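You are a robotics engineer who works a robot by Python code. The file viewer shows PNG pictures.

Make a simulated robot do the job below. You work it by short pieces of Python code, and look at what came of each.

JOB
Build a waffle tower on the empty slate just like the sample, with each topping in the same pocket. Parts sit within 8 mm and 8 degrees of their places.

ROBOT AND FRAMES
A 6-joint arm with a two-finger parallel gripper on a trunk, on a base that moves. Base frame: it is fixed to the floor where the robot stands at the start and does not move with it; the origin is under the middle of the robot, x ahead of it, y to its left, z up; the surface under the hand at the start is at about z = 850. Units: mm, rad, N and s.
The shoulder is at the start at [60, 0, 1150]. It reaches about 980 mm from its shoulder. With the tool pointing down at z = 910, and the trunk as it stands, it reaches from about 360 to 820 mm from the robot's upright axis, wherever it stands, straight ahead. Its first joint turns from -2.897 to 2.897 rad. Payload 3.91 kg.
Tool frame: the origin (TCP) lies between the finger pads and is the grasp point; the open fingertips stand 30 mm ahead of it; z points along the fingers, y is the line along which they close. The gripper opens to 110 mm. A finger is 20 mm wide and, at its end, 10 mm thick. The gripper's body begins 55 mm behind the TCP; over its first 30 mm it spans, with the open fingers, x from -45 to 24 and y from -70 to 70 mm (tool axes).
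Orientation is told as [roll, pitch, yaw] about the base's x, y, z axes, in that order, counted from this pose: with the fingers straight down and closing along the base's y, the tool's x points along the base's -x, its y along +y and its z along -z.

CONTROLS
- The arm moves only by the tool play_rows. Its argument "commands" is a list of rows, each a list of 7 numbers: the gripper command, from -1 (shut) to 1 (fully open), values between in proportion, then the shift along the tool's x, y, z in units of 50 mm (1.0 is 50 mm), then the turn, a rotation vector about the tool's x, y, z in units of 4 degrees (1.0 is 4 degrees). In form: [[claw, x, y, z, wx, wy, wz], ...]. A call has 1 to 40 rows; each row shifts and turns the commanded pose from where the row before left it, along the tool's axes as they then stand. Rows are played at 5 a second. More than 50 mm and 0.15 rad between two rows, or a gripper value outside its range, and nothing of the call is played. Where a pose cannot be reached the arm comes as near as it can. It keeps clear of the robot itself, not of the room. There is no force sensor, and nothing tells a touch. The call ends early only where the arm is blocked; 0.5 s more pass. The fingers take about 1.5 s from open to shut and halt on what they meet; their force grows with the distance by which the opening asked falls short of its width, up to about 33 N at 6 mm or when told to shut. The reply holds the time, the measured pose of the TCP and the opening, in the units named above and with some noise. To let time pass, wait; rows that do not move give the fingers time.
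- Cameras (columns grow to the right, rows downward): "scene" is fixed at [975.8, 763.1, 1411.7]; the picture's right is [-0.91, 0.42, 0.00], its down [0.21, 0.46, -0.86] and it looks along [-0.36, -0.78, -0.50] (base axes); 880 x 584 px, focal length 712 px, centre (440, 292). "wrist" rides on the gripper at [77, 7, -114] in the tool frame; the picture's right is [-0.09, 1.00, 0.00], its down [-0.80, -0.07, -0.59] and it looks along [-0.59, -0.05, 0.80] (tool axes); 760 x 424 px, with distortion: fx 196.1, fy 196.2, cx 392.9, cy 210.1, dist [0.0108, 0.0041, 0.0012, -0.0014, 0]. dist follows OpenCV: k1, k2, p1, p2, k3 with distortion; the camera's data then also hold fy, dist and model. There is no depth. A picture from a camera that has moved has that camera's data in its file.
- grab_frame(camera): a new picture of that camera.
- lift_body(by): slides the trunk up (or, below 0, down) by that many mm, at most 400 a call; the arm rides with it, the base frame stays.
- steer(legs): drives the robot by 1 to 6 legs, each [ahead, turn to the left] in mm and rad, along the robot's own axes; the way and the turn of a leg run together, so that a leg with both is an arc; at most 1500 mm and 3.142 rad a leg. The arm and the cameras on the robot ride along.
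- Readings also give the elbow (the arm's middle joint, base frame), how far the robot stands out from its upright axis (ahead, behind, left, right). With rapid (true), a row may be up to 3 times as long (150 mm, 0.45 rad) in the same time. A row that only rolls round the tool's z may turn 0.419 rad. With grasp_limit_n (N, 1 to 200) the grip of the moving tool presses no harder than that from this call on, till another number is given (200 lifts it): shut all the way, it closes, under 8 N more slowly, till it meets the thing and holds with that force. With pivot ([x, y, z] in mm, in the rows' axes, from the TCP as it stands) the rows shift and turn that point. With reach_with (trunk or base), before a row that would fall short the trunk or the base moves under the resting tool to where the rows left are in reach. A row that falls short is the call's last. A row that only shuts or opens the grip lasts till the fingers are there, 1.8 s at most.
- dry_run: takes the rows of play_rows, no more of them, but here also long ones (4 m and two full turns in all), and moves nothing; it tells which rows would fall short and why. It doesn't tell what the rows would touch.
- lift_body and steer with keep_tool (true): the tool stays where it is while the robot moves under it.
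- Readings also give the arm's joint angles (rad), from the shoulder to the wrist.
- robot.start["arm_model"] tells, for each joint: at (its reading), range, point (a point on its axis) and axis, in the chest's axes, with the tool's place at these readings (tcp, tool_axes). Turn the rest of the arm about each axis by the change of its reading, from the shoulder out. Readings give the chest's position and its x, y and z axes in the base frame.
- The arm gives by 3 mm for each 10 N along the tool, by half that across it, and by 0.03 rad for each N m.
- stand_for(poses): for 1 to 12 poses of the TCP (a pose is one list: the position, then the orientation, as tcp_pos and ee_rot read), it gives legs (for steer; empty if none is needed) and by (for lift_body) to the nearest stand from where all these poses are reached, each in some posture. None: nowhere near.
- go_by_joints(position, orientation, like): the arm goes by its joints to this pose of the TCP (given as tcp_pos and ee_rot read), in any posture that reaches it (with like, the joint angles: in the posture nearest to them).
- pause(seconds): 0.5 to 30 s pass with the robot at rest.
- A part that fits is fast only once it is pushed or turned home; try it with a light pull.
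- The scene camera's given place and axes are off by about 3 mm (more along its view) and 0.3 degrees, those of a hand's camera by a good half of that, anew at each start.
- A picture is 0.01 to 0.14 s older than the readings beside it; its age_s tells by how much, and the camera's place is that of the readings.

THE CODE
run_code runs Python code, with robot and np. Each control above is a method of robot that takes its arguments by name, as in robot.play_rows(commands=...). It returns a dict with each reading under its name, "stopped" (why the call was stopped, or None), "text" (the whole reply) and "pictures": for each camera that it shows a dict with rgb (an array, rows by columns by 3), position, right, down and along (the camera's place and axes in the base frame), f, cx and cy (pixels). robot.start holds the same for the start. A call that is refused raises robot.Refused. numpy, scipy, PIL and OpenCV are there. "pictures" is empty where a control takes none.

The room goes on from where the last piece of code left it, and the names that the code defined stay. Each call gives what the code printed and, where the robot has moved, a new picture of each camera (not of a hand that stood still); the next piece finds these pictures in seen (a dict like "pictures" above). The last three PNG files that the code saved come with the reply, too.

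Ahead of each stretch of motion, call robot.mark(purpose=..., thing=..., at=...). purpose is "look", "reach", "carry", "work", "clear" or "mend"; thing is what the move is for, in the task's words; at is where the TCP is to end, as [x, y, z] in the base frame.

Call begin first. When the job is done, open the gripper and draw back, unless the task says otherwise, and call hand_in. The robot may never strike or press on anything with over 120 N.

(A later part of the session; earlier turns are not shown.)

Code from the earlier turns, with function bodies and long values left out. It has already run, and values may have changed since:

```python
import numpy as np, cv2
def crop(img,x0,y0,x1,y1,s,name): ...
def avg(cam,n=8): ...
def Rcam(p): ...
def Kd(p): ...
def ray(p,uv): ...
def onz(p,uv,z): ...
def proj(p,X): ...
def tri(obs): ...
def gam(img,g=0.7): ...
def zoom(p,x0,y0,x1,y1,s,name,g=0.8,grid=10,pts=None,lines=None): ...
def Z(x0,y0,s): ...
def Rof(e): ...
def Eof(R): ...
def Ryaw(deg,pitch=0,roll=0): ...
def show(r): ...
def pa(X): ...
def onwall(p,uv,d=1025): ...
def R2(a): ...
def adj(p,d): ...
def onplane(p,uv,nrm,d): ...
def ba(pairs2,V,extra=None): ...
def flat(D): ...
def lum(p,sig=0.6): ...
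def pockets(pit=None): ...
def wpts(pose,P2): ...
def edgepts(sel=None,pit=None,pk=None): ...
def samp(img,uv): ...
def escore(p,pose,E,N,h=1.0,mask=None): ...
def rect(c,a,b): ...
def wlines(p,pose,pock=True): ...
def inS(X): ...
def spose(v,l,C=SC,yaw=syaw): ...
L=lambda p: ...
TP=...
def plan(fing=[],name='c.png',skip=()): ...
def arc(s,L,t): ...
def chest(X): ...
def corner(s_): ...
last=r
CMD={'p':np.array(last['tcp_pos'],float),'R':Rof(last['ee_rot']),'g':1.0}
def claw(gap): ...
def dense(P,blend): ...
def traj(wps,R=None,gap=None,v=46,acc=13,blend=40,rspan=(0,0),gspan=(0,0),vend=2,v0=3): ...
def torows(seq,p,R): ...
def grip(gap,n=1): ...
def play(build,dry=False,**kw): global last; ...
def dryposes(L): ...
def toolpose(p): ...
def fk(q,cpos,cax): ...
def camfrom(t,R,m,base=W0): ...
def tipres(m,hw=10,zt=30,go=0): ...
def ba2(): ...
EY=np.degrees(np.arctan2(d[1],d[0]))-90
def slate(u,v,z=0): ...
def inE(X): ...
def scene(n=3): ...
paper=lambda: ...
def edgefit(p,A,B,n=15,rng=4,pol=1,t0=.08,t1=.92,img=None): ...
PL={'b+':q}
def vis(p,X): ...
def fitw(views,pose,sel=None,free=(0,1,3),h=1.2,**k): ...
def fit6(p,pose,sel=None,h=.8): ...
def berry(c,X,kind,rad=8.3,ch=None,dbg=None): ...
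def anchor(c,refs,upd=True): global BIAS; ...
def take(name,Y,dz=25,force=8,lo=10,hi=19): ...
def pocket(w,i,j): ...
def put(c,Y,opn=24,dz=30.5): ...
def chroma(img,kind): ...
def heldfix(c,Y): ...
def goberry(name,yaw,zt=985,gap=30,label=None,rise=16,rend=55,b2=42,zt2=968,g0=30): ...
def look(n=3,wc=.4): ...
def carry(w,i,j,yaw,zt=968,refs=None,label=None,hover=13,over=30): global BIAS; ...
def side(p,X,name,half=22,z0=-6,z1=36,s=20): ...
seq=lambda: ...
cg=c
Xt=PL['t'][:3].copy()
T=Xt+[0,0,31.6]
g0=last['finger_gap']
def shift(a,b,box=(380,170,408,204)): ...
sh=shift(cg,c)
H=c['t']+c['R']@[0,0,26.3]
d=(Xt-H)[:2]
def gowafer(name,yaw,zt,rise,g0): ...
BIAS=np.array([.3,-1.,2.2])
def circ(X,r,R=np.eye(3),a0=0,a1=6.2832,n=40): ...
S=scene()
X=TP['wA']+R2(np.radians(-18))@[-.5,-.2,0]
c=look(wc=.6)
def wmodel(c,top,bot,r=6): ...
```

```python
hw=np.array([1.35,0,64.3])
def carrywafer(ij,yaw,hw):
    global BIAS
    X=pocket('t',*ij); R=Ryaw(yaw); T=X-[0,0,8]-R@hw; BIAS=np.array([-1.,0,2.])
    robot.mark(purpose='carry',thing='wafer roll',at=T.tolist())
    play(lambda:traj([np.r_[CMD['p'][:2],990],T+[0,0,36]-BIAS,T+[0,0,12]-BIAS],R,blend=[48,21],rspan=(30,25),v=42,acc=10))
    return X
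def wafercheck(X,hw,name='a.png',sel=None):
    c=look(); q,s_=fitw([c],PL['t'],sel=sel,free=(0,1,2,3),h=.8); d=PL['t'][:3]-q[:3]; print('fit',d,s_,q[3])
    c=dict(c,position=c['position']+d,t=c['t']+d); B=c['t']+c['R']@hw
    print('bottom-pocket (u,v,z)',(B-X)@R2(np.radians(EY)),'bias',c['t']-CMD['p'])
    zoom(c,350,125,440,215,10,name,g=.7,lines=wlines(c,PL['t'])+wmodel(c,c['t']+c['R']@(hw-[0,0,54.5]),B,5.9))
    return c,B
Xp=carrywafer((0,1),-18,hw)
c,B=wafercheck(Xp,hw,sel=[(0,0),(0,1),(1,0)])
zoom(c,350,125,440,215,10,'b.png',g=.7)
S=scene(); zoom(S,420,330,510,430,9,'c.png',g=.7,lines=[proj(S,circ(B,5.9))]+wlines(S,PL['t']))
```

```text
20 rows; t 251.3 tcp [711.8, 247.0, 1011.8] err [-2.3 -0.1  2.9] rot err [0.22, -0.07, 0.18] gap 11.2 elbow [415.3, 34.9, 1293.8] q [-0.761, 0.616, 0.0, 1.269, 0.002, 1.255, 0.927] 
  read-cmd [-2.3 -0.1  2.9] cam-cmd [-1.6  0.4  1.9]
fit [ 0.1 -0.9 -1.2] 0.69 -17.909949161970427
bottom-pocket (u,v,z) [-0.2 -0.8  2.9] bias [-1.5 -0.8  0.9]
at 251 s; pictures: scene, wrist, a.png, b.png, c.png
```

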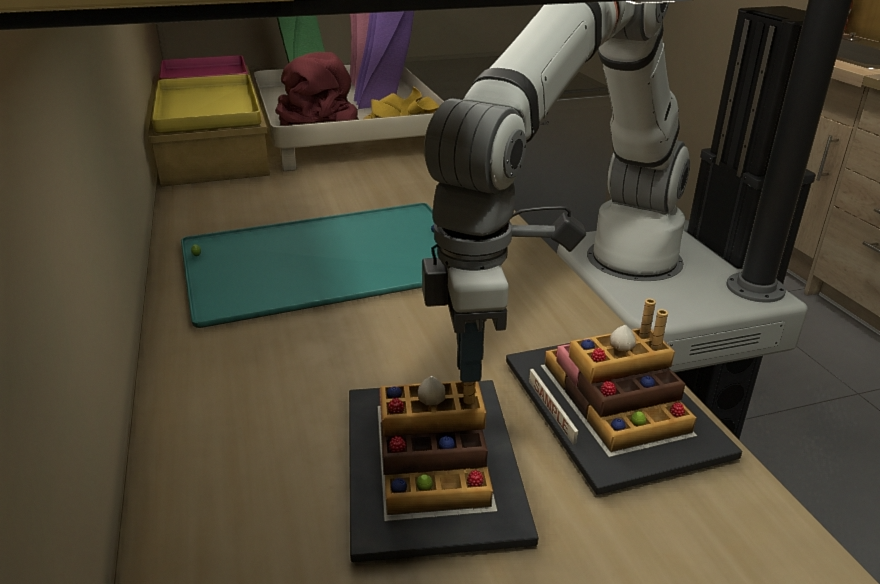

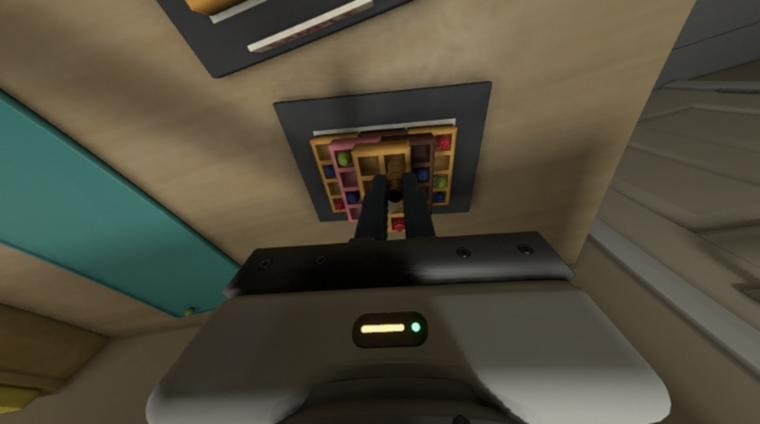

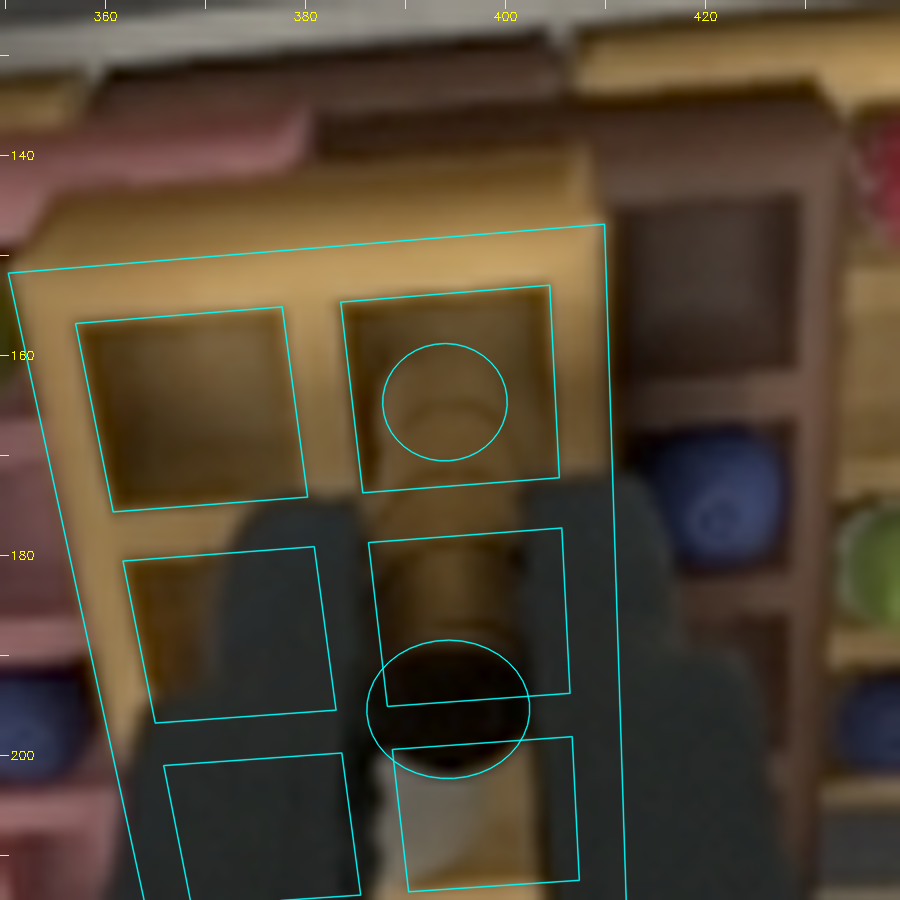

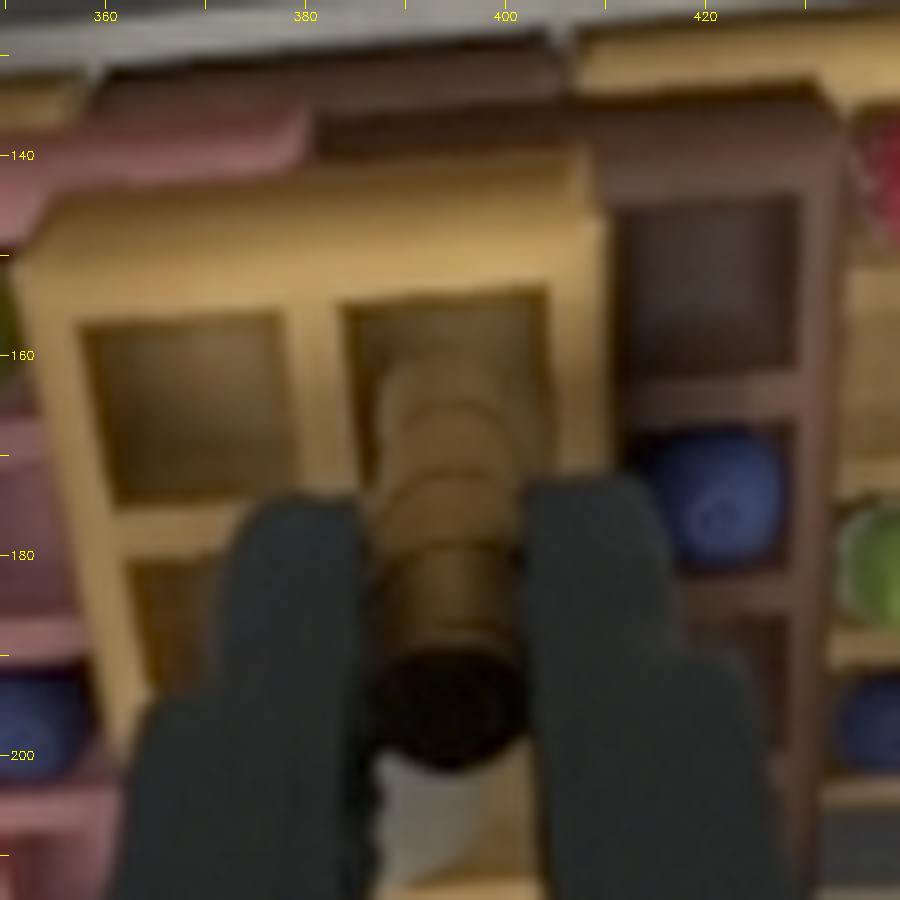

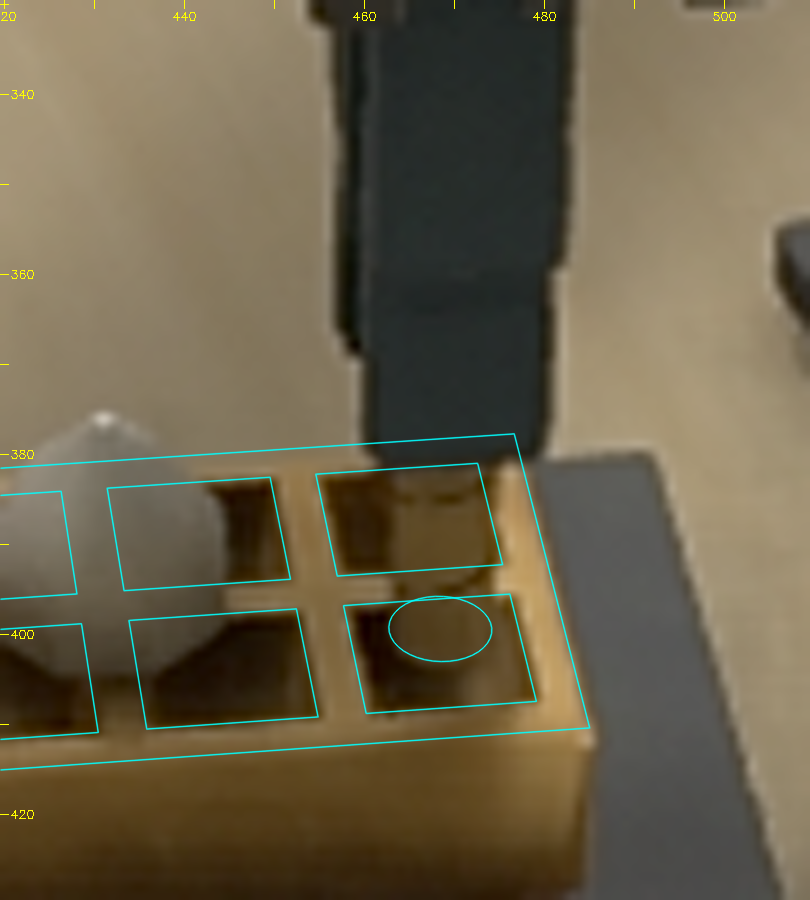

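```python
d=(Xp-B)[:2]*.8
play(lambda:traj([np.r_[CMD['p'][:2]+d,CMD['p'][2]-11.8]],v=5,acc=4))
c,B=wafercheck(Xp,hw,sel=[(0,0),(0,1),(1,0)])
zoom(c,370,150,420,215,14,'b.png',g=.5)
S=scene(); zoom(S,420,330,510,430,9,'c.png',g=.7,lines=[proj(S,circ(B,5.9))]+wlines(S,PL['t']))
```

```text
3 rows; t 252.3 tcp [713.8, 247.9, 999.2] err [-0.6  0.3  2.1] rot err [0.11, -0.04, 0.18] gap 11.2 elbow [418.1, 33.7, 1292.4] q [-0.761, 0.628, 0.0, 1.281, 0.002, 1.232, 0.927] 
  read-cmd [-0.6  0.3  2.1] cam-cmd [-1.5  0.   1.6]
fit [ 0.  -0.7  0.8] 0.7 -17.80767137436883
bottom-pocket (u,v,z) [ 0.3  0.1 -7.3] bias [-1.  -0.6  2.5]
at 252 s; pictures: scene, wrist, a.png, b.png, c.png
```

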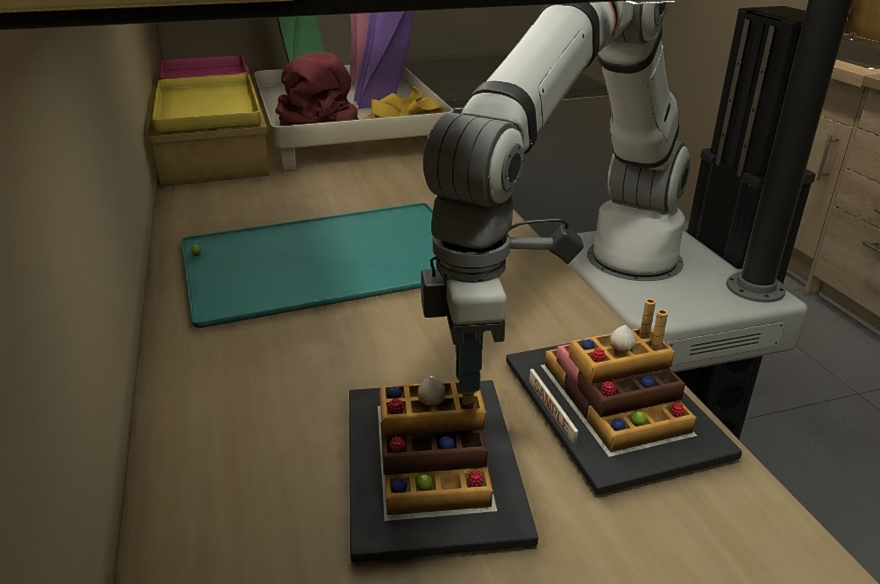

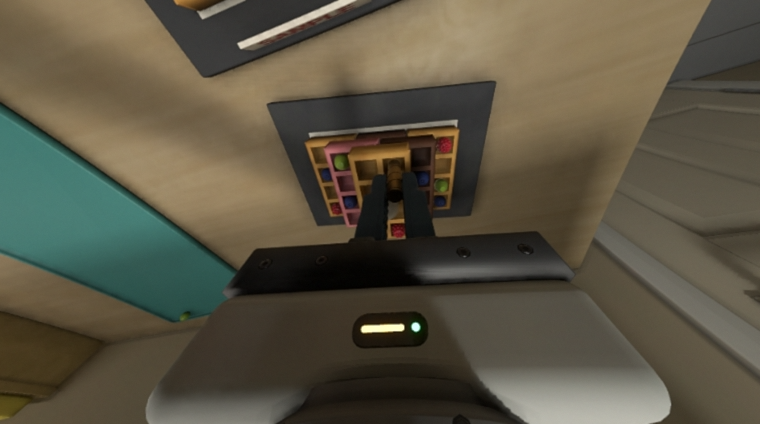

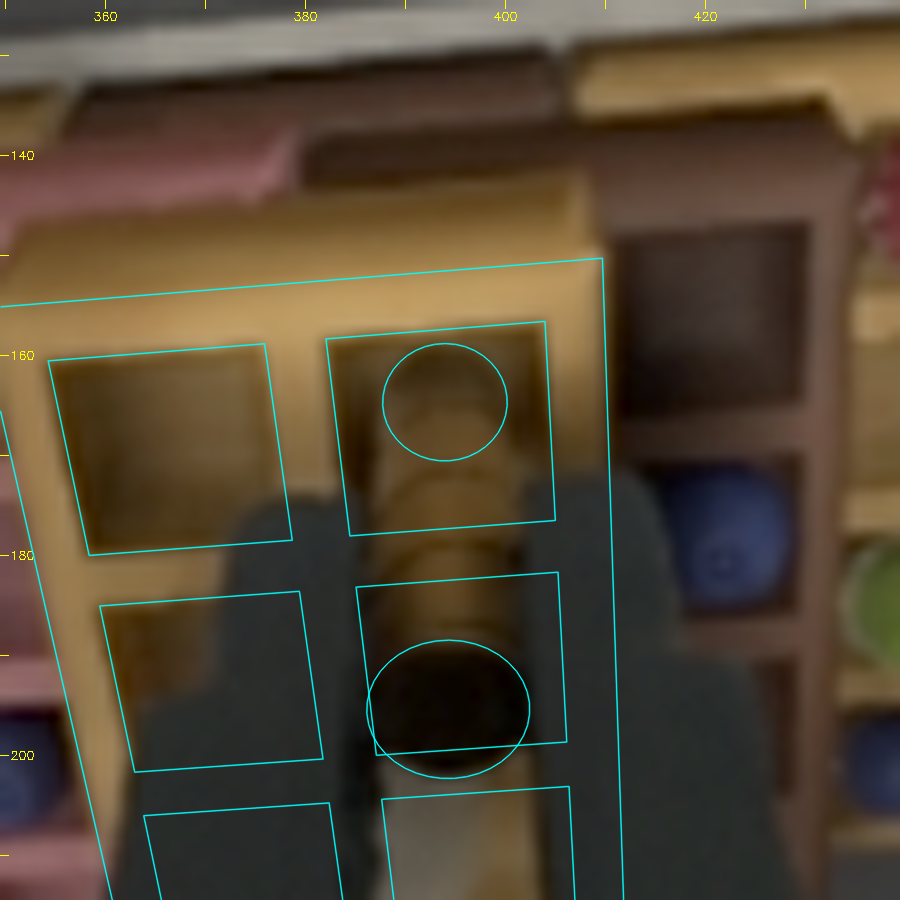

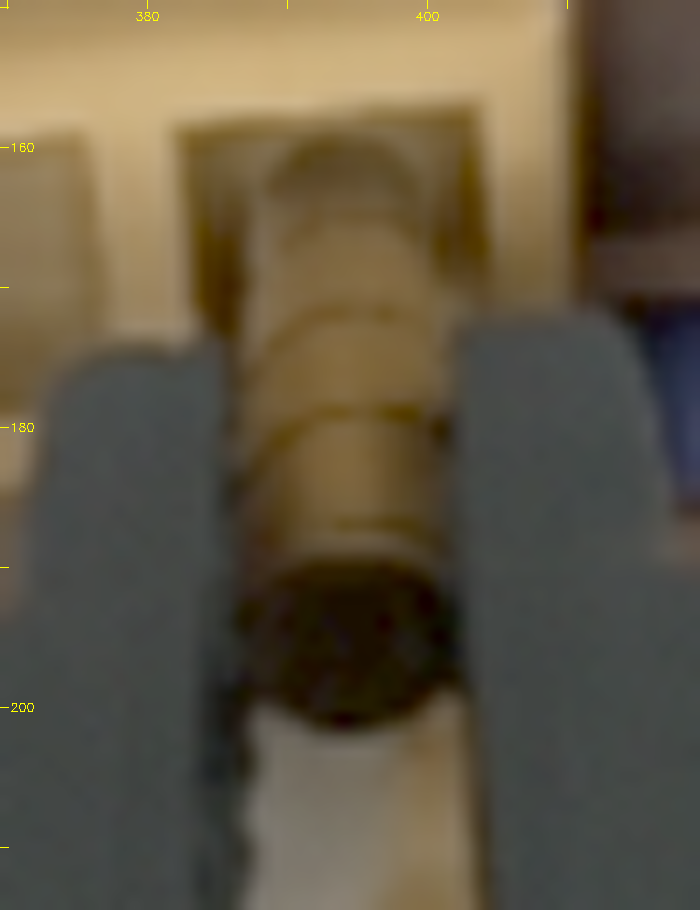

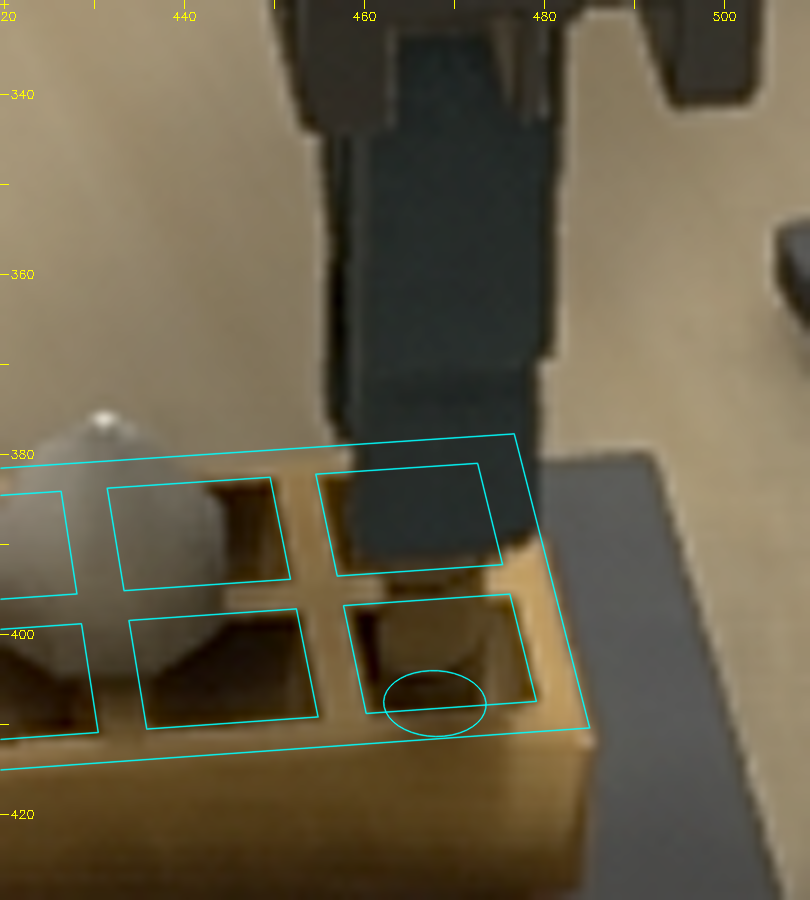

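```python
play(lambda:traj([CMD['p']-[0,0,.7]],v=2,acc=4)+grip(24,2))
c,B=wafercheck(Xp,hw,sel=[(0,0),(0,1),(1,0)])
zoom(c,370,150,420,215,14,'b.png',g=.5)
```

```text
3 rows; t 253.1 tcp [713.9, 247.9, 999.1] err [-0.5  0.3  2.7] rot err [0.11, -0.04, 0.18] gap 23.9 elbow [418.1, 33.7, 1292.4] q [-0.761, 0.628, 0.0, 1.281, 0.002, 1.23, 0.927] 
  read-cmd [-0.5  0.3  2.7] cam-cmd [-1.5  0.   2.2]
fit [ 0.3 -1.  -0.5] 0.7 -17.55051920769112
bottom-pocket (u,v,z) [ 0.7 -0.1 -8.9] bias [-0.7 -0.9  1.6]
at 253 s; pictures: scene, wrist, a.png, b.png
```

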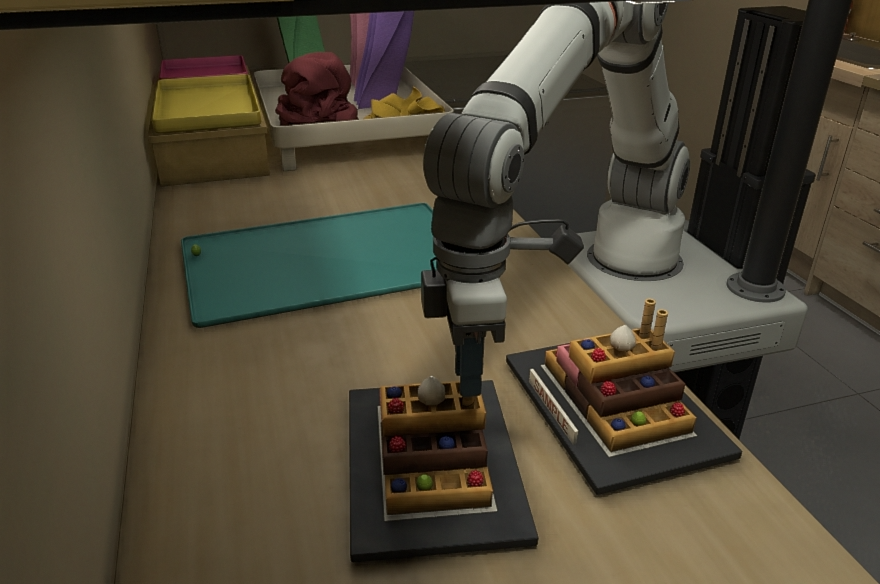

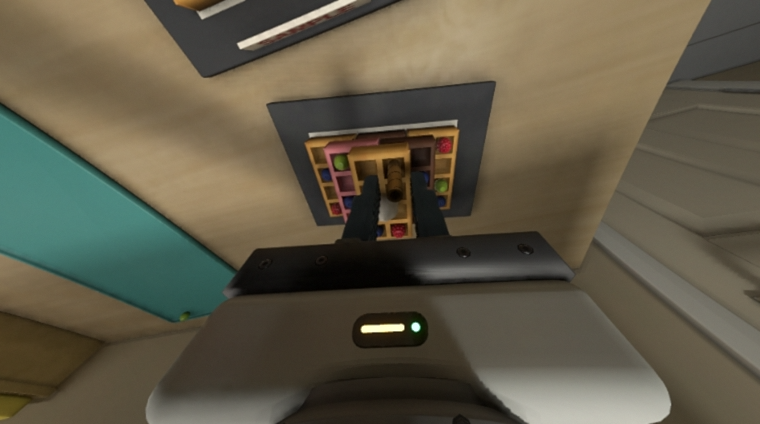

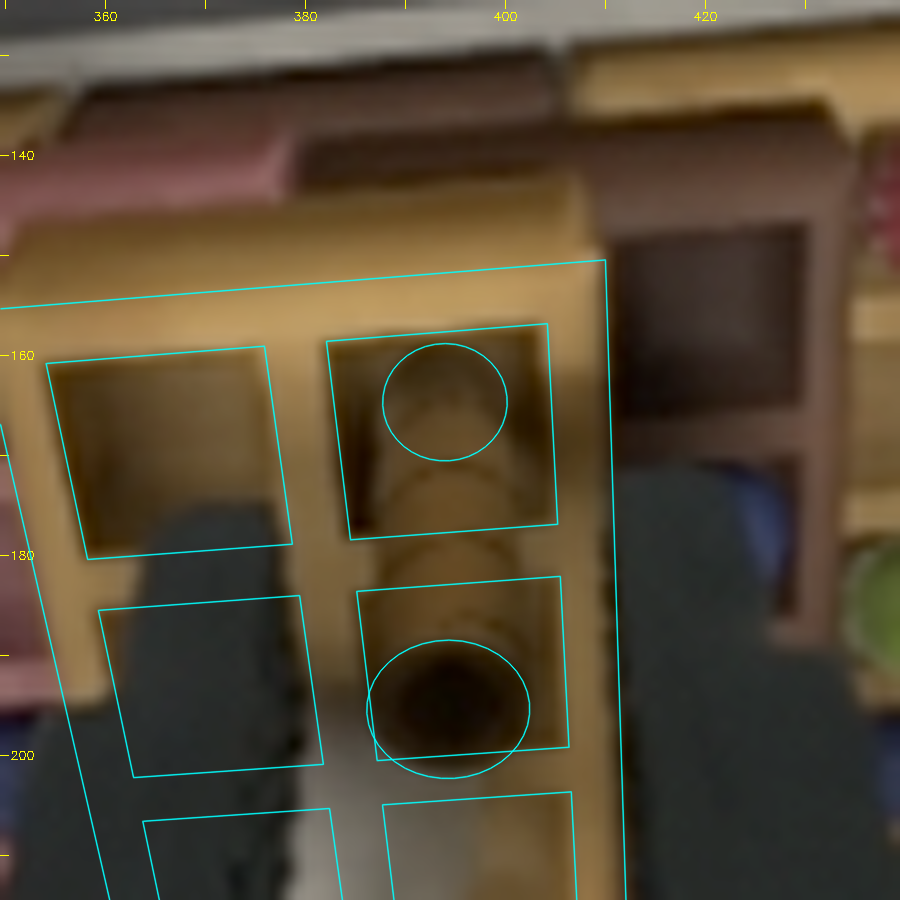

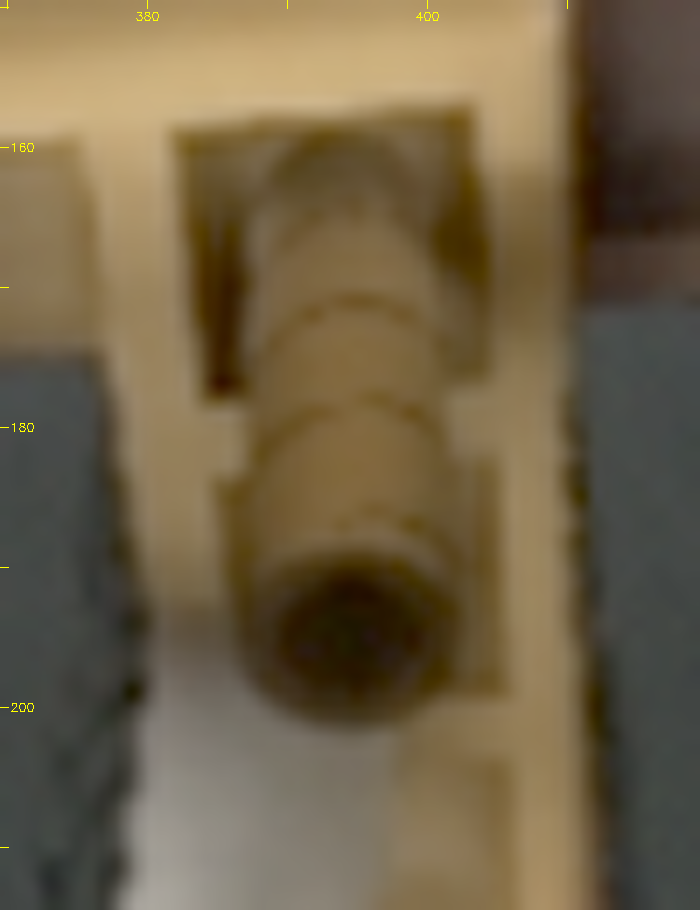

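```python
robot.mark(purpose='clear',thing='wafer roll',at=(CMD['p']+[0,0,45]).tolist())
BIAS=np.array([-.2,-1.,2.3])
c=gowafer('wB',72,1046,28,55)
X=TP['wB']
zoom(c,360,130,430,210,12,'a.png',g=.7,lines=[proj(c,circ(X,6)),proj(c,circ(X-[0,0,54.5],6))])
S=scene(); zoom(S,370,340,500,440,8,'c.png',g=.7,lines=wmodel(S,Xp+[0,0,45.5],Xp,5.9))
```

```text
20 rows; t 257.6 tcp [513.7, -247.4, 945.0] err [ 0.6 -1.   3.3] rot err [0.11, 0.15, 0.08] gap 28.1 elbow [251.5, -133.6, 1390.0] q [0.257, 0.044, 0.0, 2.325, 0.002, 0.778, -1.66] 
  read-cmd [ 0.6 -1.   3.3] cam-cmd [ 0.9 -2.4  2.7]
   bias [ 0.4 -1.4  2.6]
at 258 s; pictures: scene, wrist, a.png, c.png
```

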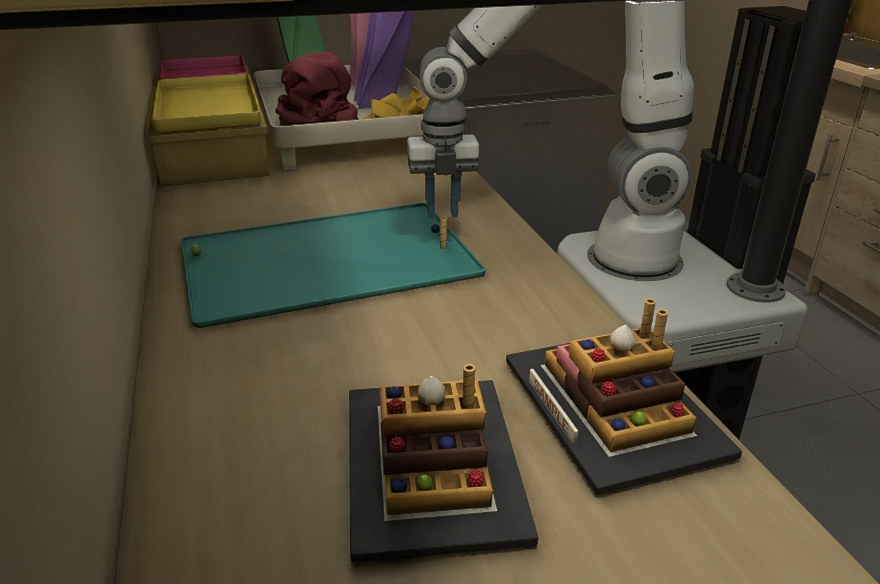

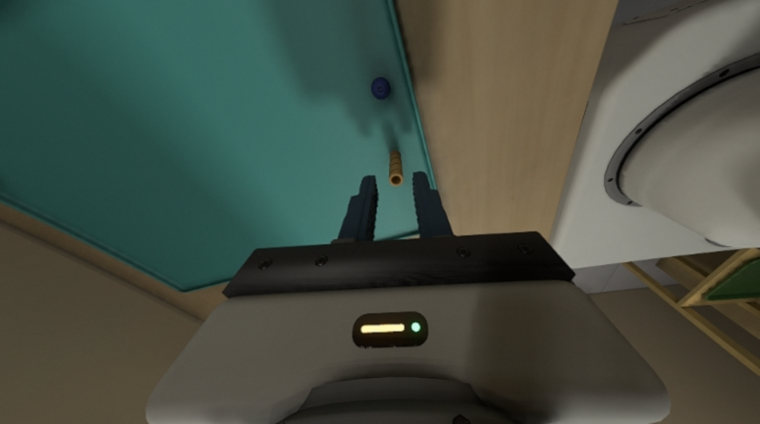

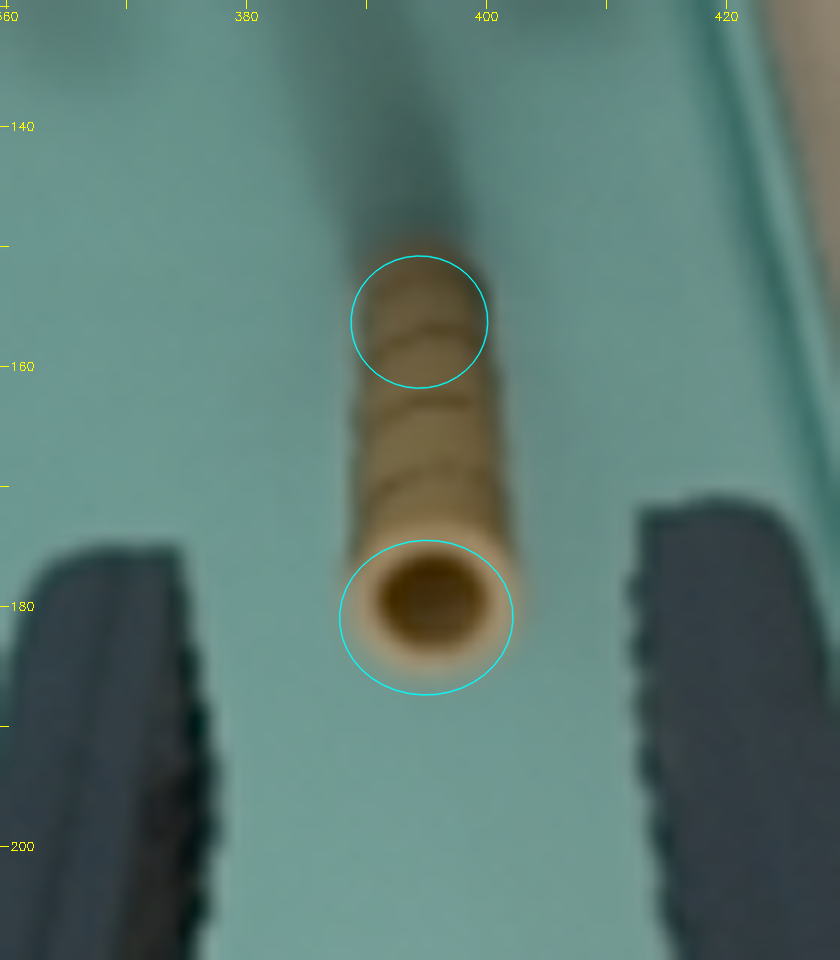

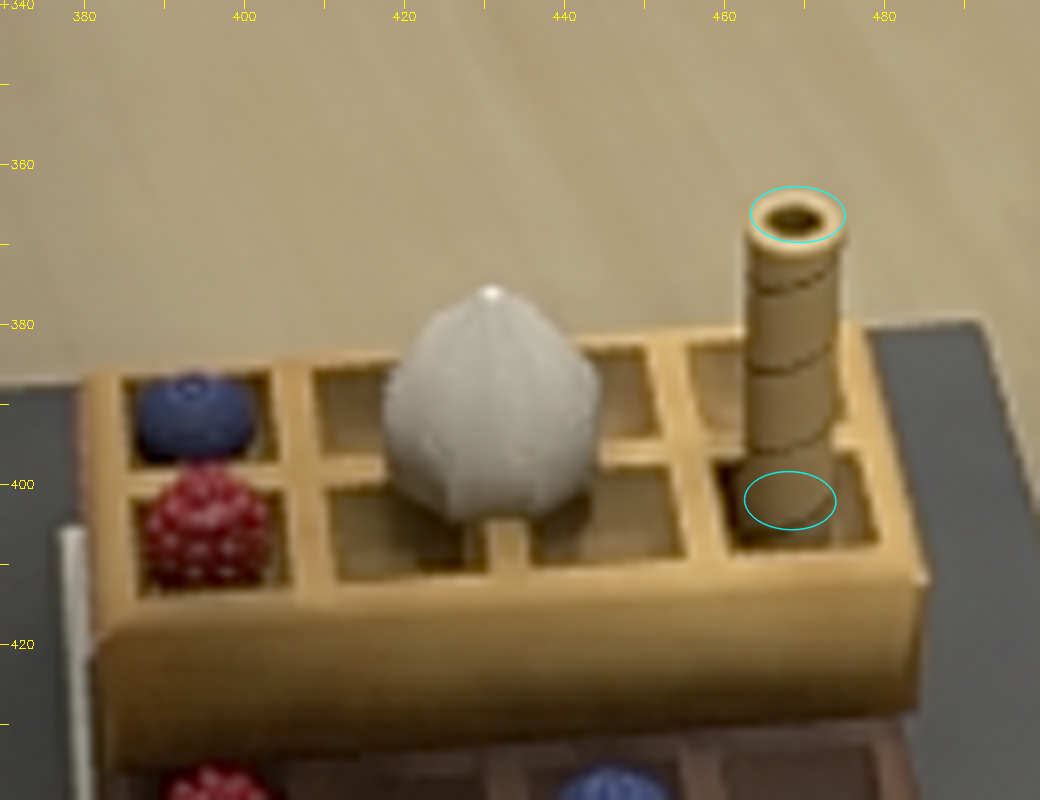

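```python
X=onz(c,[(395.5,179.6)],909.0)[0]; print(X-TP['wB'])
play(lambda:traj([np.r_[X[:2],919.3]-BIAS],v=10,acc=7)+grip(0,2),grasp_limit_n=8)
c=look(wc=.6); cw=c
zoom(c,370,150,420,215,14,'a.png',g=.7,lines=wmodel(c,c['t']+c['R']@[0,0,10],c['t']+c['R']@[0,0,64.5]))
```

```text
[-0.8 -0.8 -0.7]
6 rows; t 260.4 tcp [512.5, -247.9, 919.6] err [ 0.8 -1.2  2.9] rot err [0.14, 0.25, 0.08] gap 11.3 elbow [271.5, -143.8, 1387.7] q [0.258, 0.093, 0.0, 2.358, 0.0, 0.696, -1.663] 
  read-cmd [ 0.8 -1.2  2.9] cam-cmd [ 1.  -3.4  1.3]
at 260 s; pictures: scene, wrist, a.png
```

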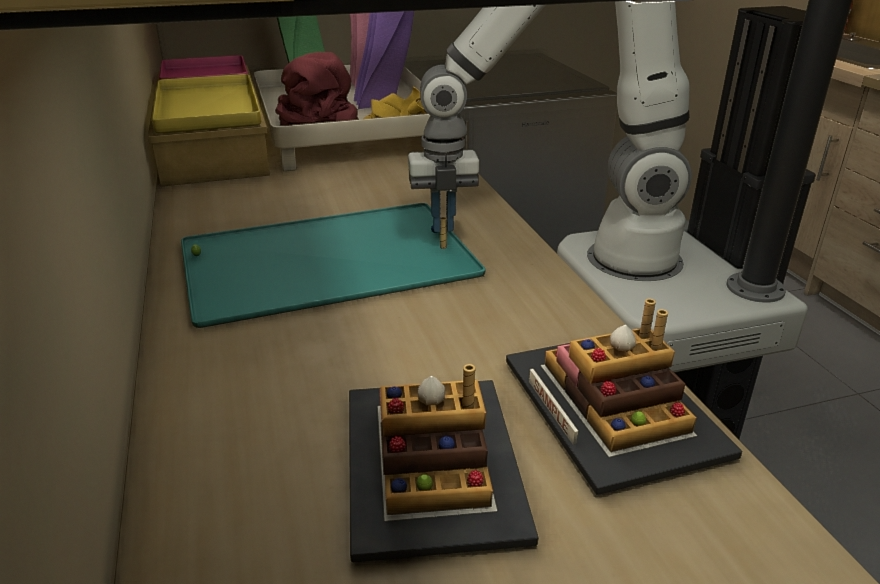

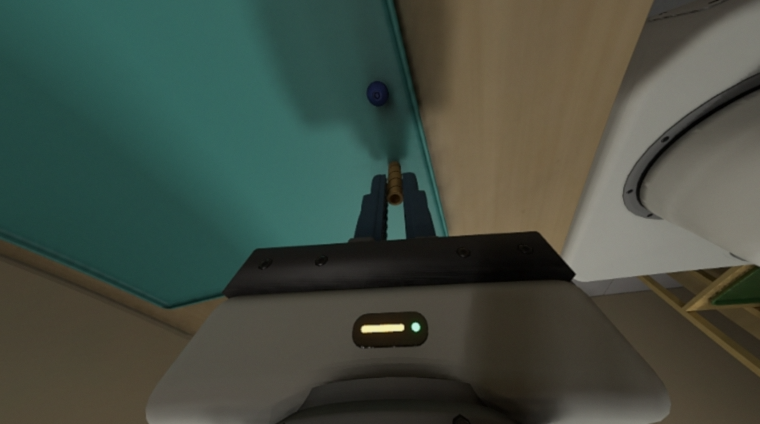

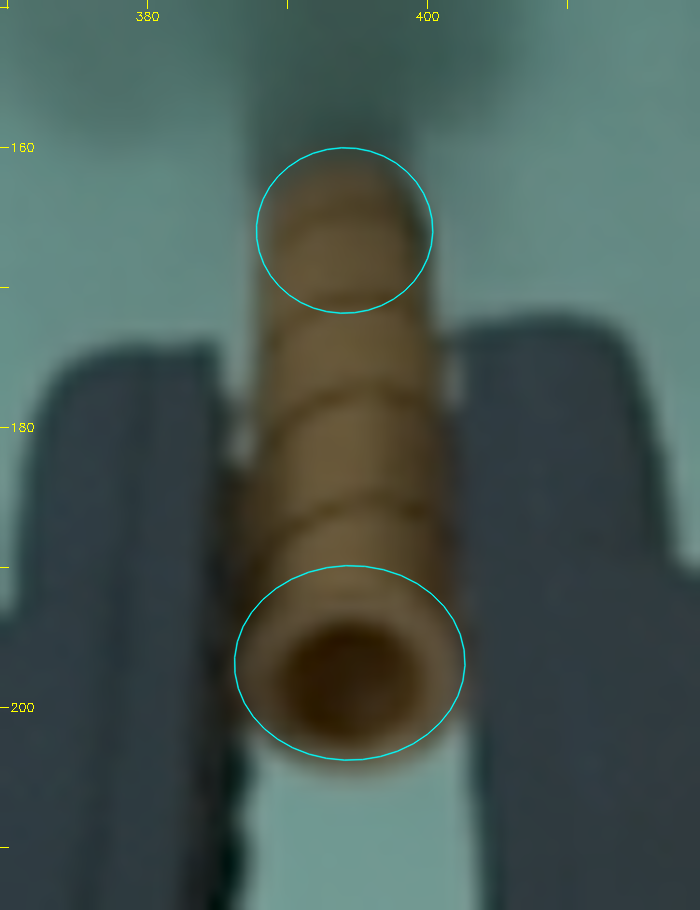

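```python
hw=np.array([-.95,0,64.3]); Xp1=Xp
Xp=carrywafer((0,0),72,hw)
c,B=wafercheck(Xp,hw,sel=[(0,0),(1,0),(2,0),(3,0)])
zoom(c,370,150,420,215,14,'b.png',g=.6)
S=scene(); zoom(S,420,320,510,420,9,'c.png',g=.7,lines=[proj(S,circ(B,5.9))]+wlines(S,PL['t']))
```

```text
20 rows; t 264.9 tcp [702.8, 223.4, 1012.4] err [-1.9  0.6  3.5] rot err [0.14, 0.25, 0.08] gap 11.2 elbow [404.3, 23.0, 1308.1] q [-0.737, 0.562, 0.0, 1.358, 0.005, 1.223, -0.668] 
  read-cmd [-1.9  0.6  3.5] cam-cmd [-2.2 -0.6  2. ]
fit [ 0.7 -0.1 -0.6] 0.61 -18.008345552405267
bottom-pocket (u,v,z) [-0.2  0.   3.7] bias [-0.9 -0.1  1.7]
at 265 s; pictures: scene, wrist, a.png, b.png, c.png
```

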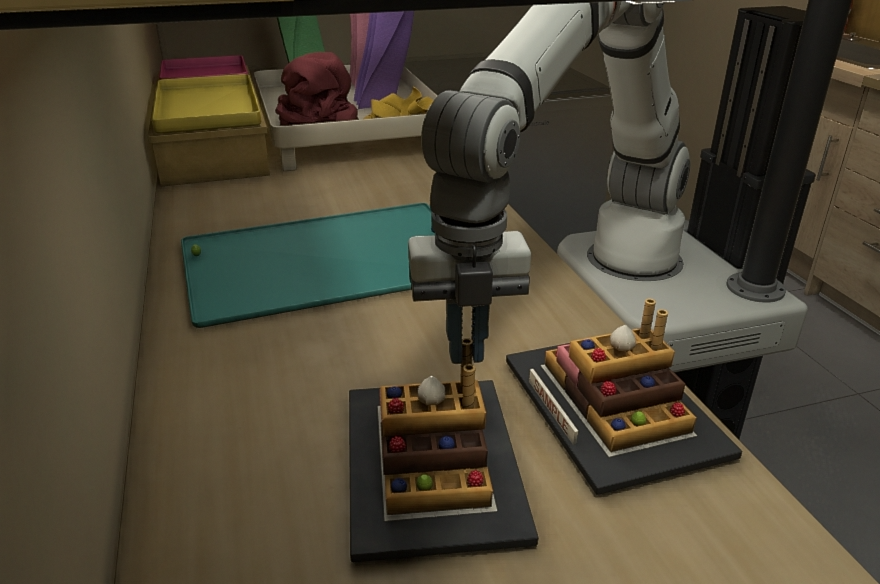

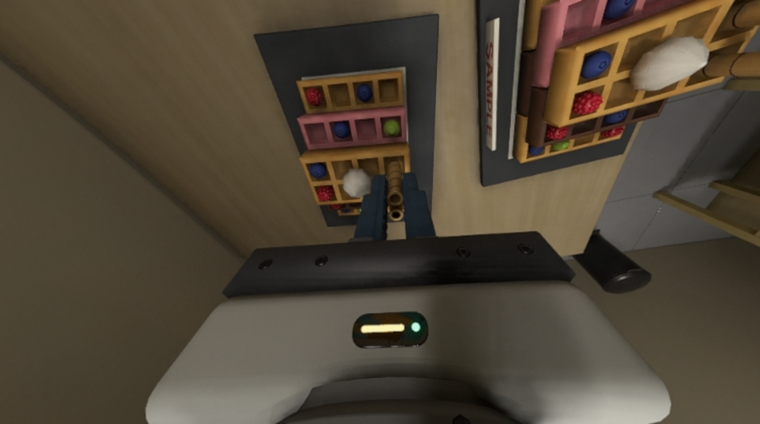

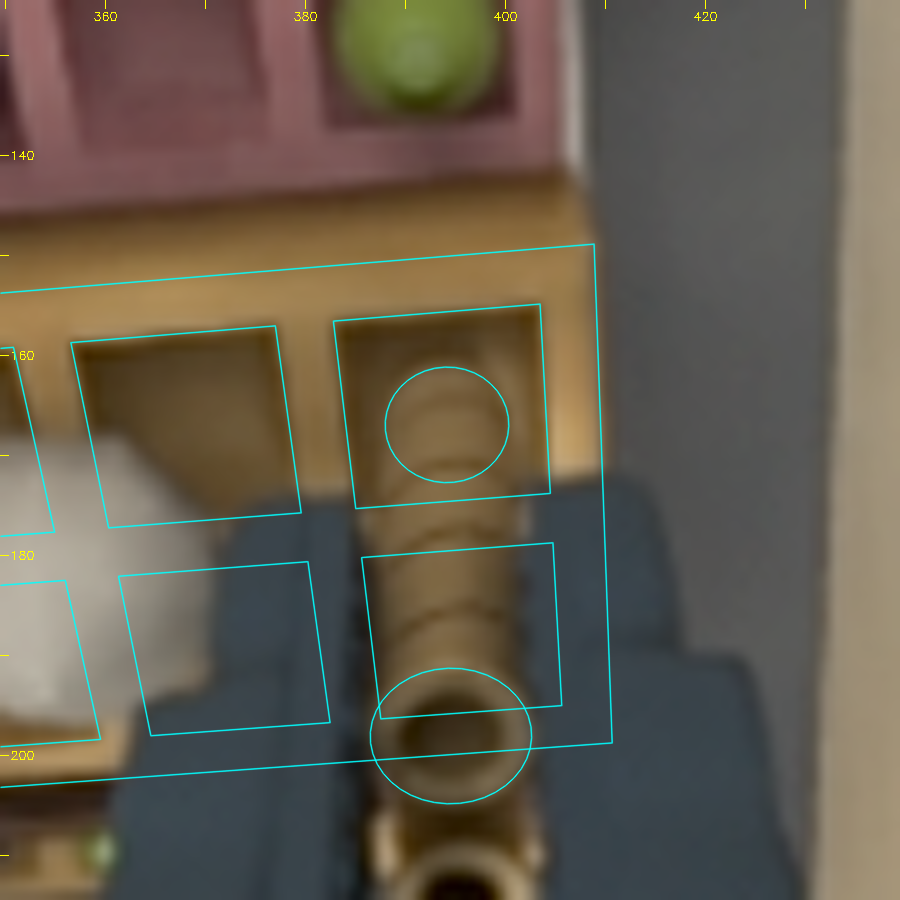

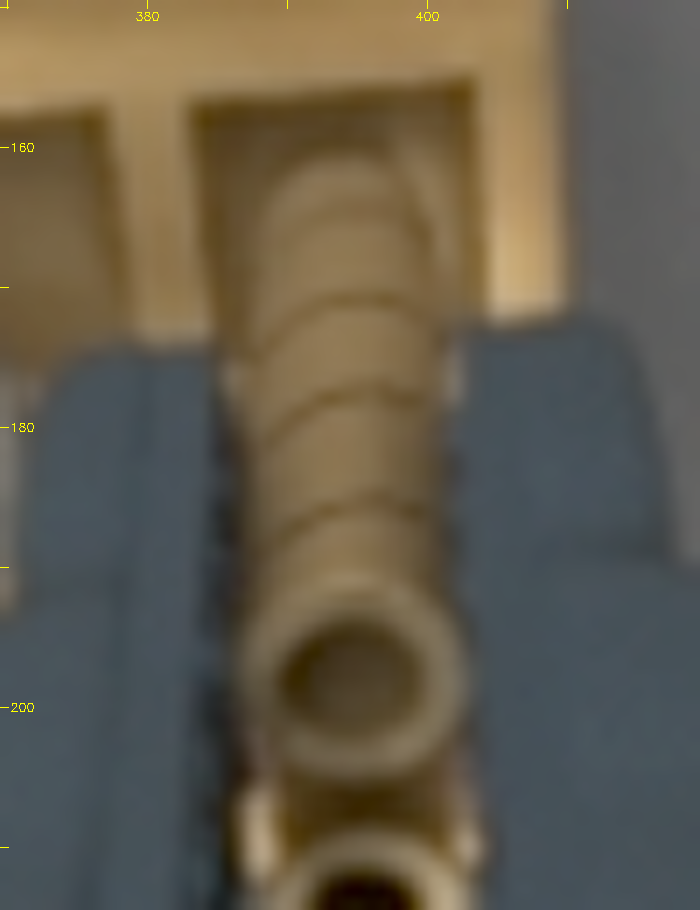

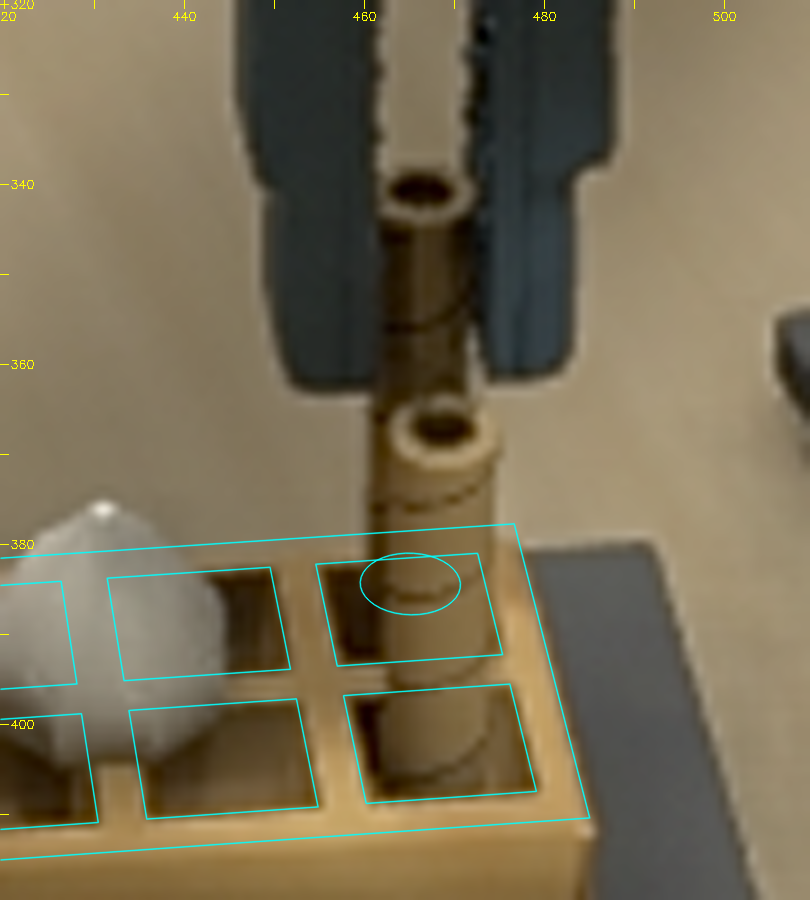

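```python
d=(R2(np.radians(EY))@[.1,.3,0])[:2]
play(lambda:traj([np.r_[CMD['p'][:2]+d,CMD['p'][2]-13.2]],v=5,acc=4))
c,B=wafercheck(Xp,hw,sel=[(0,0),(1,0),(3,0)])
zoom(c,370,150,420,215,14,'b.png',g=.6)
assert np.linalg.norm((B-Xp)[:2])<1.6
play(lambda:grip(22,2))
c=look(); zoom(c,370,150,420,215,14,'c.png',g=.6)
```

```text
4 rows; t 266.0 tcp [704.9, 220.9, 999.5] err [-0.  -2.2  3.8] rot err [0.14, 0.25, 0.08] gap 11.2 elbow [407.6, 22.9, 1304.2] q [-0.735, 0.572, 0.0, 1.379, 0.005, 1.194, -0.672] 
  read-cmd [-0.  -2.2  3.8] cam-cmd [-0.2 -1.4  2. ]
fit [ 0.6  0.  -0.3] 0.7 -18.03876950959367
bottom-pocket (u,v,z) [ 1.2 -0.3 -9.1] bias [ 0.1 -1.1  2.1]
2 rows; t 266.8 tcp [705.0, 221.0, 999.4] err [ 0.1 -2.1  3.7] rot err [0.14, 0.25, 0.08] gap 22.1 elbow [407.6, 22.9, 1304.2] q [-0.733, 0.572, 0.0, 1.377, 0.005, 1.194, -0.672] 
  read-cmd [ 0.1 -2.1  3.7] cam-cmd [-0.1 -1.3  1.9]
at 267 s; pictures: scene, wrist, a.png, b.png, c.png
```

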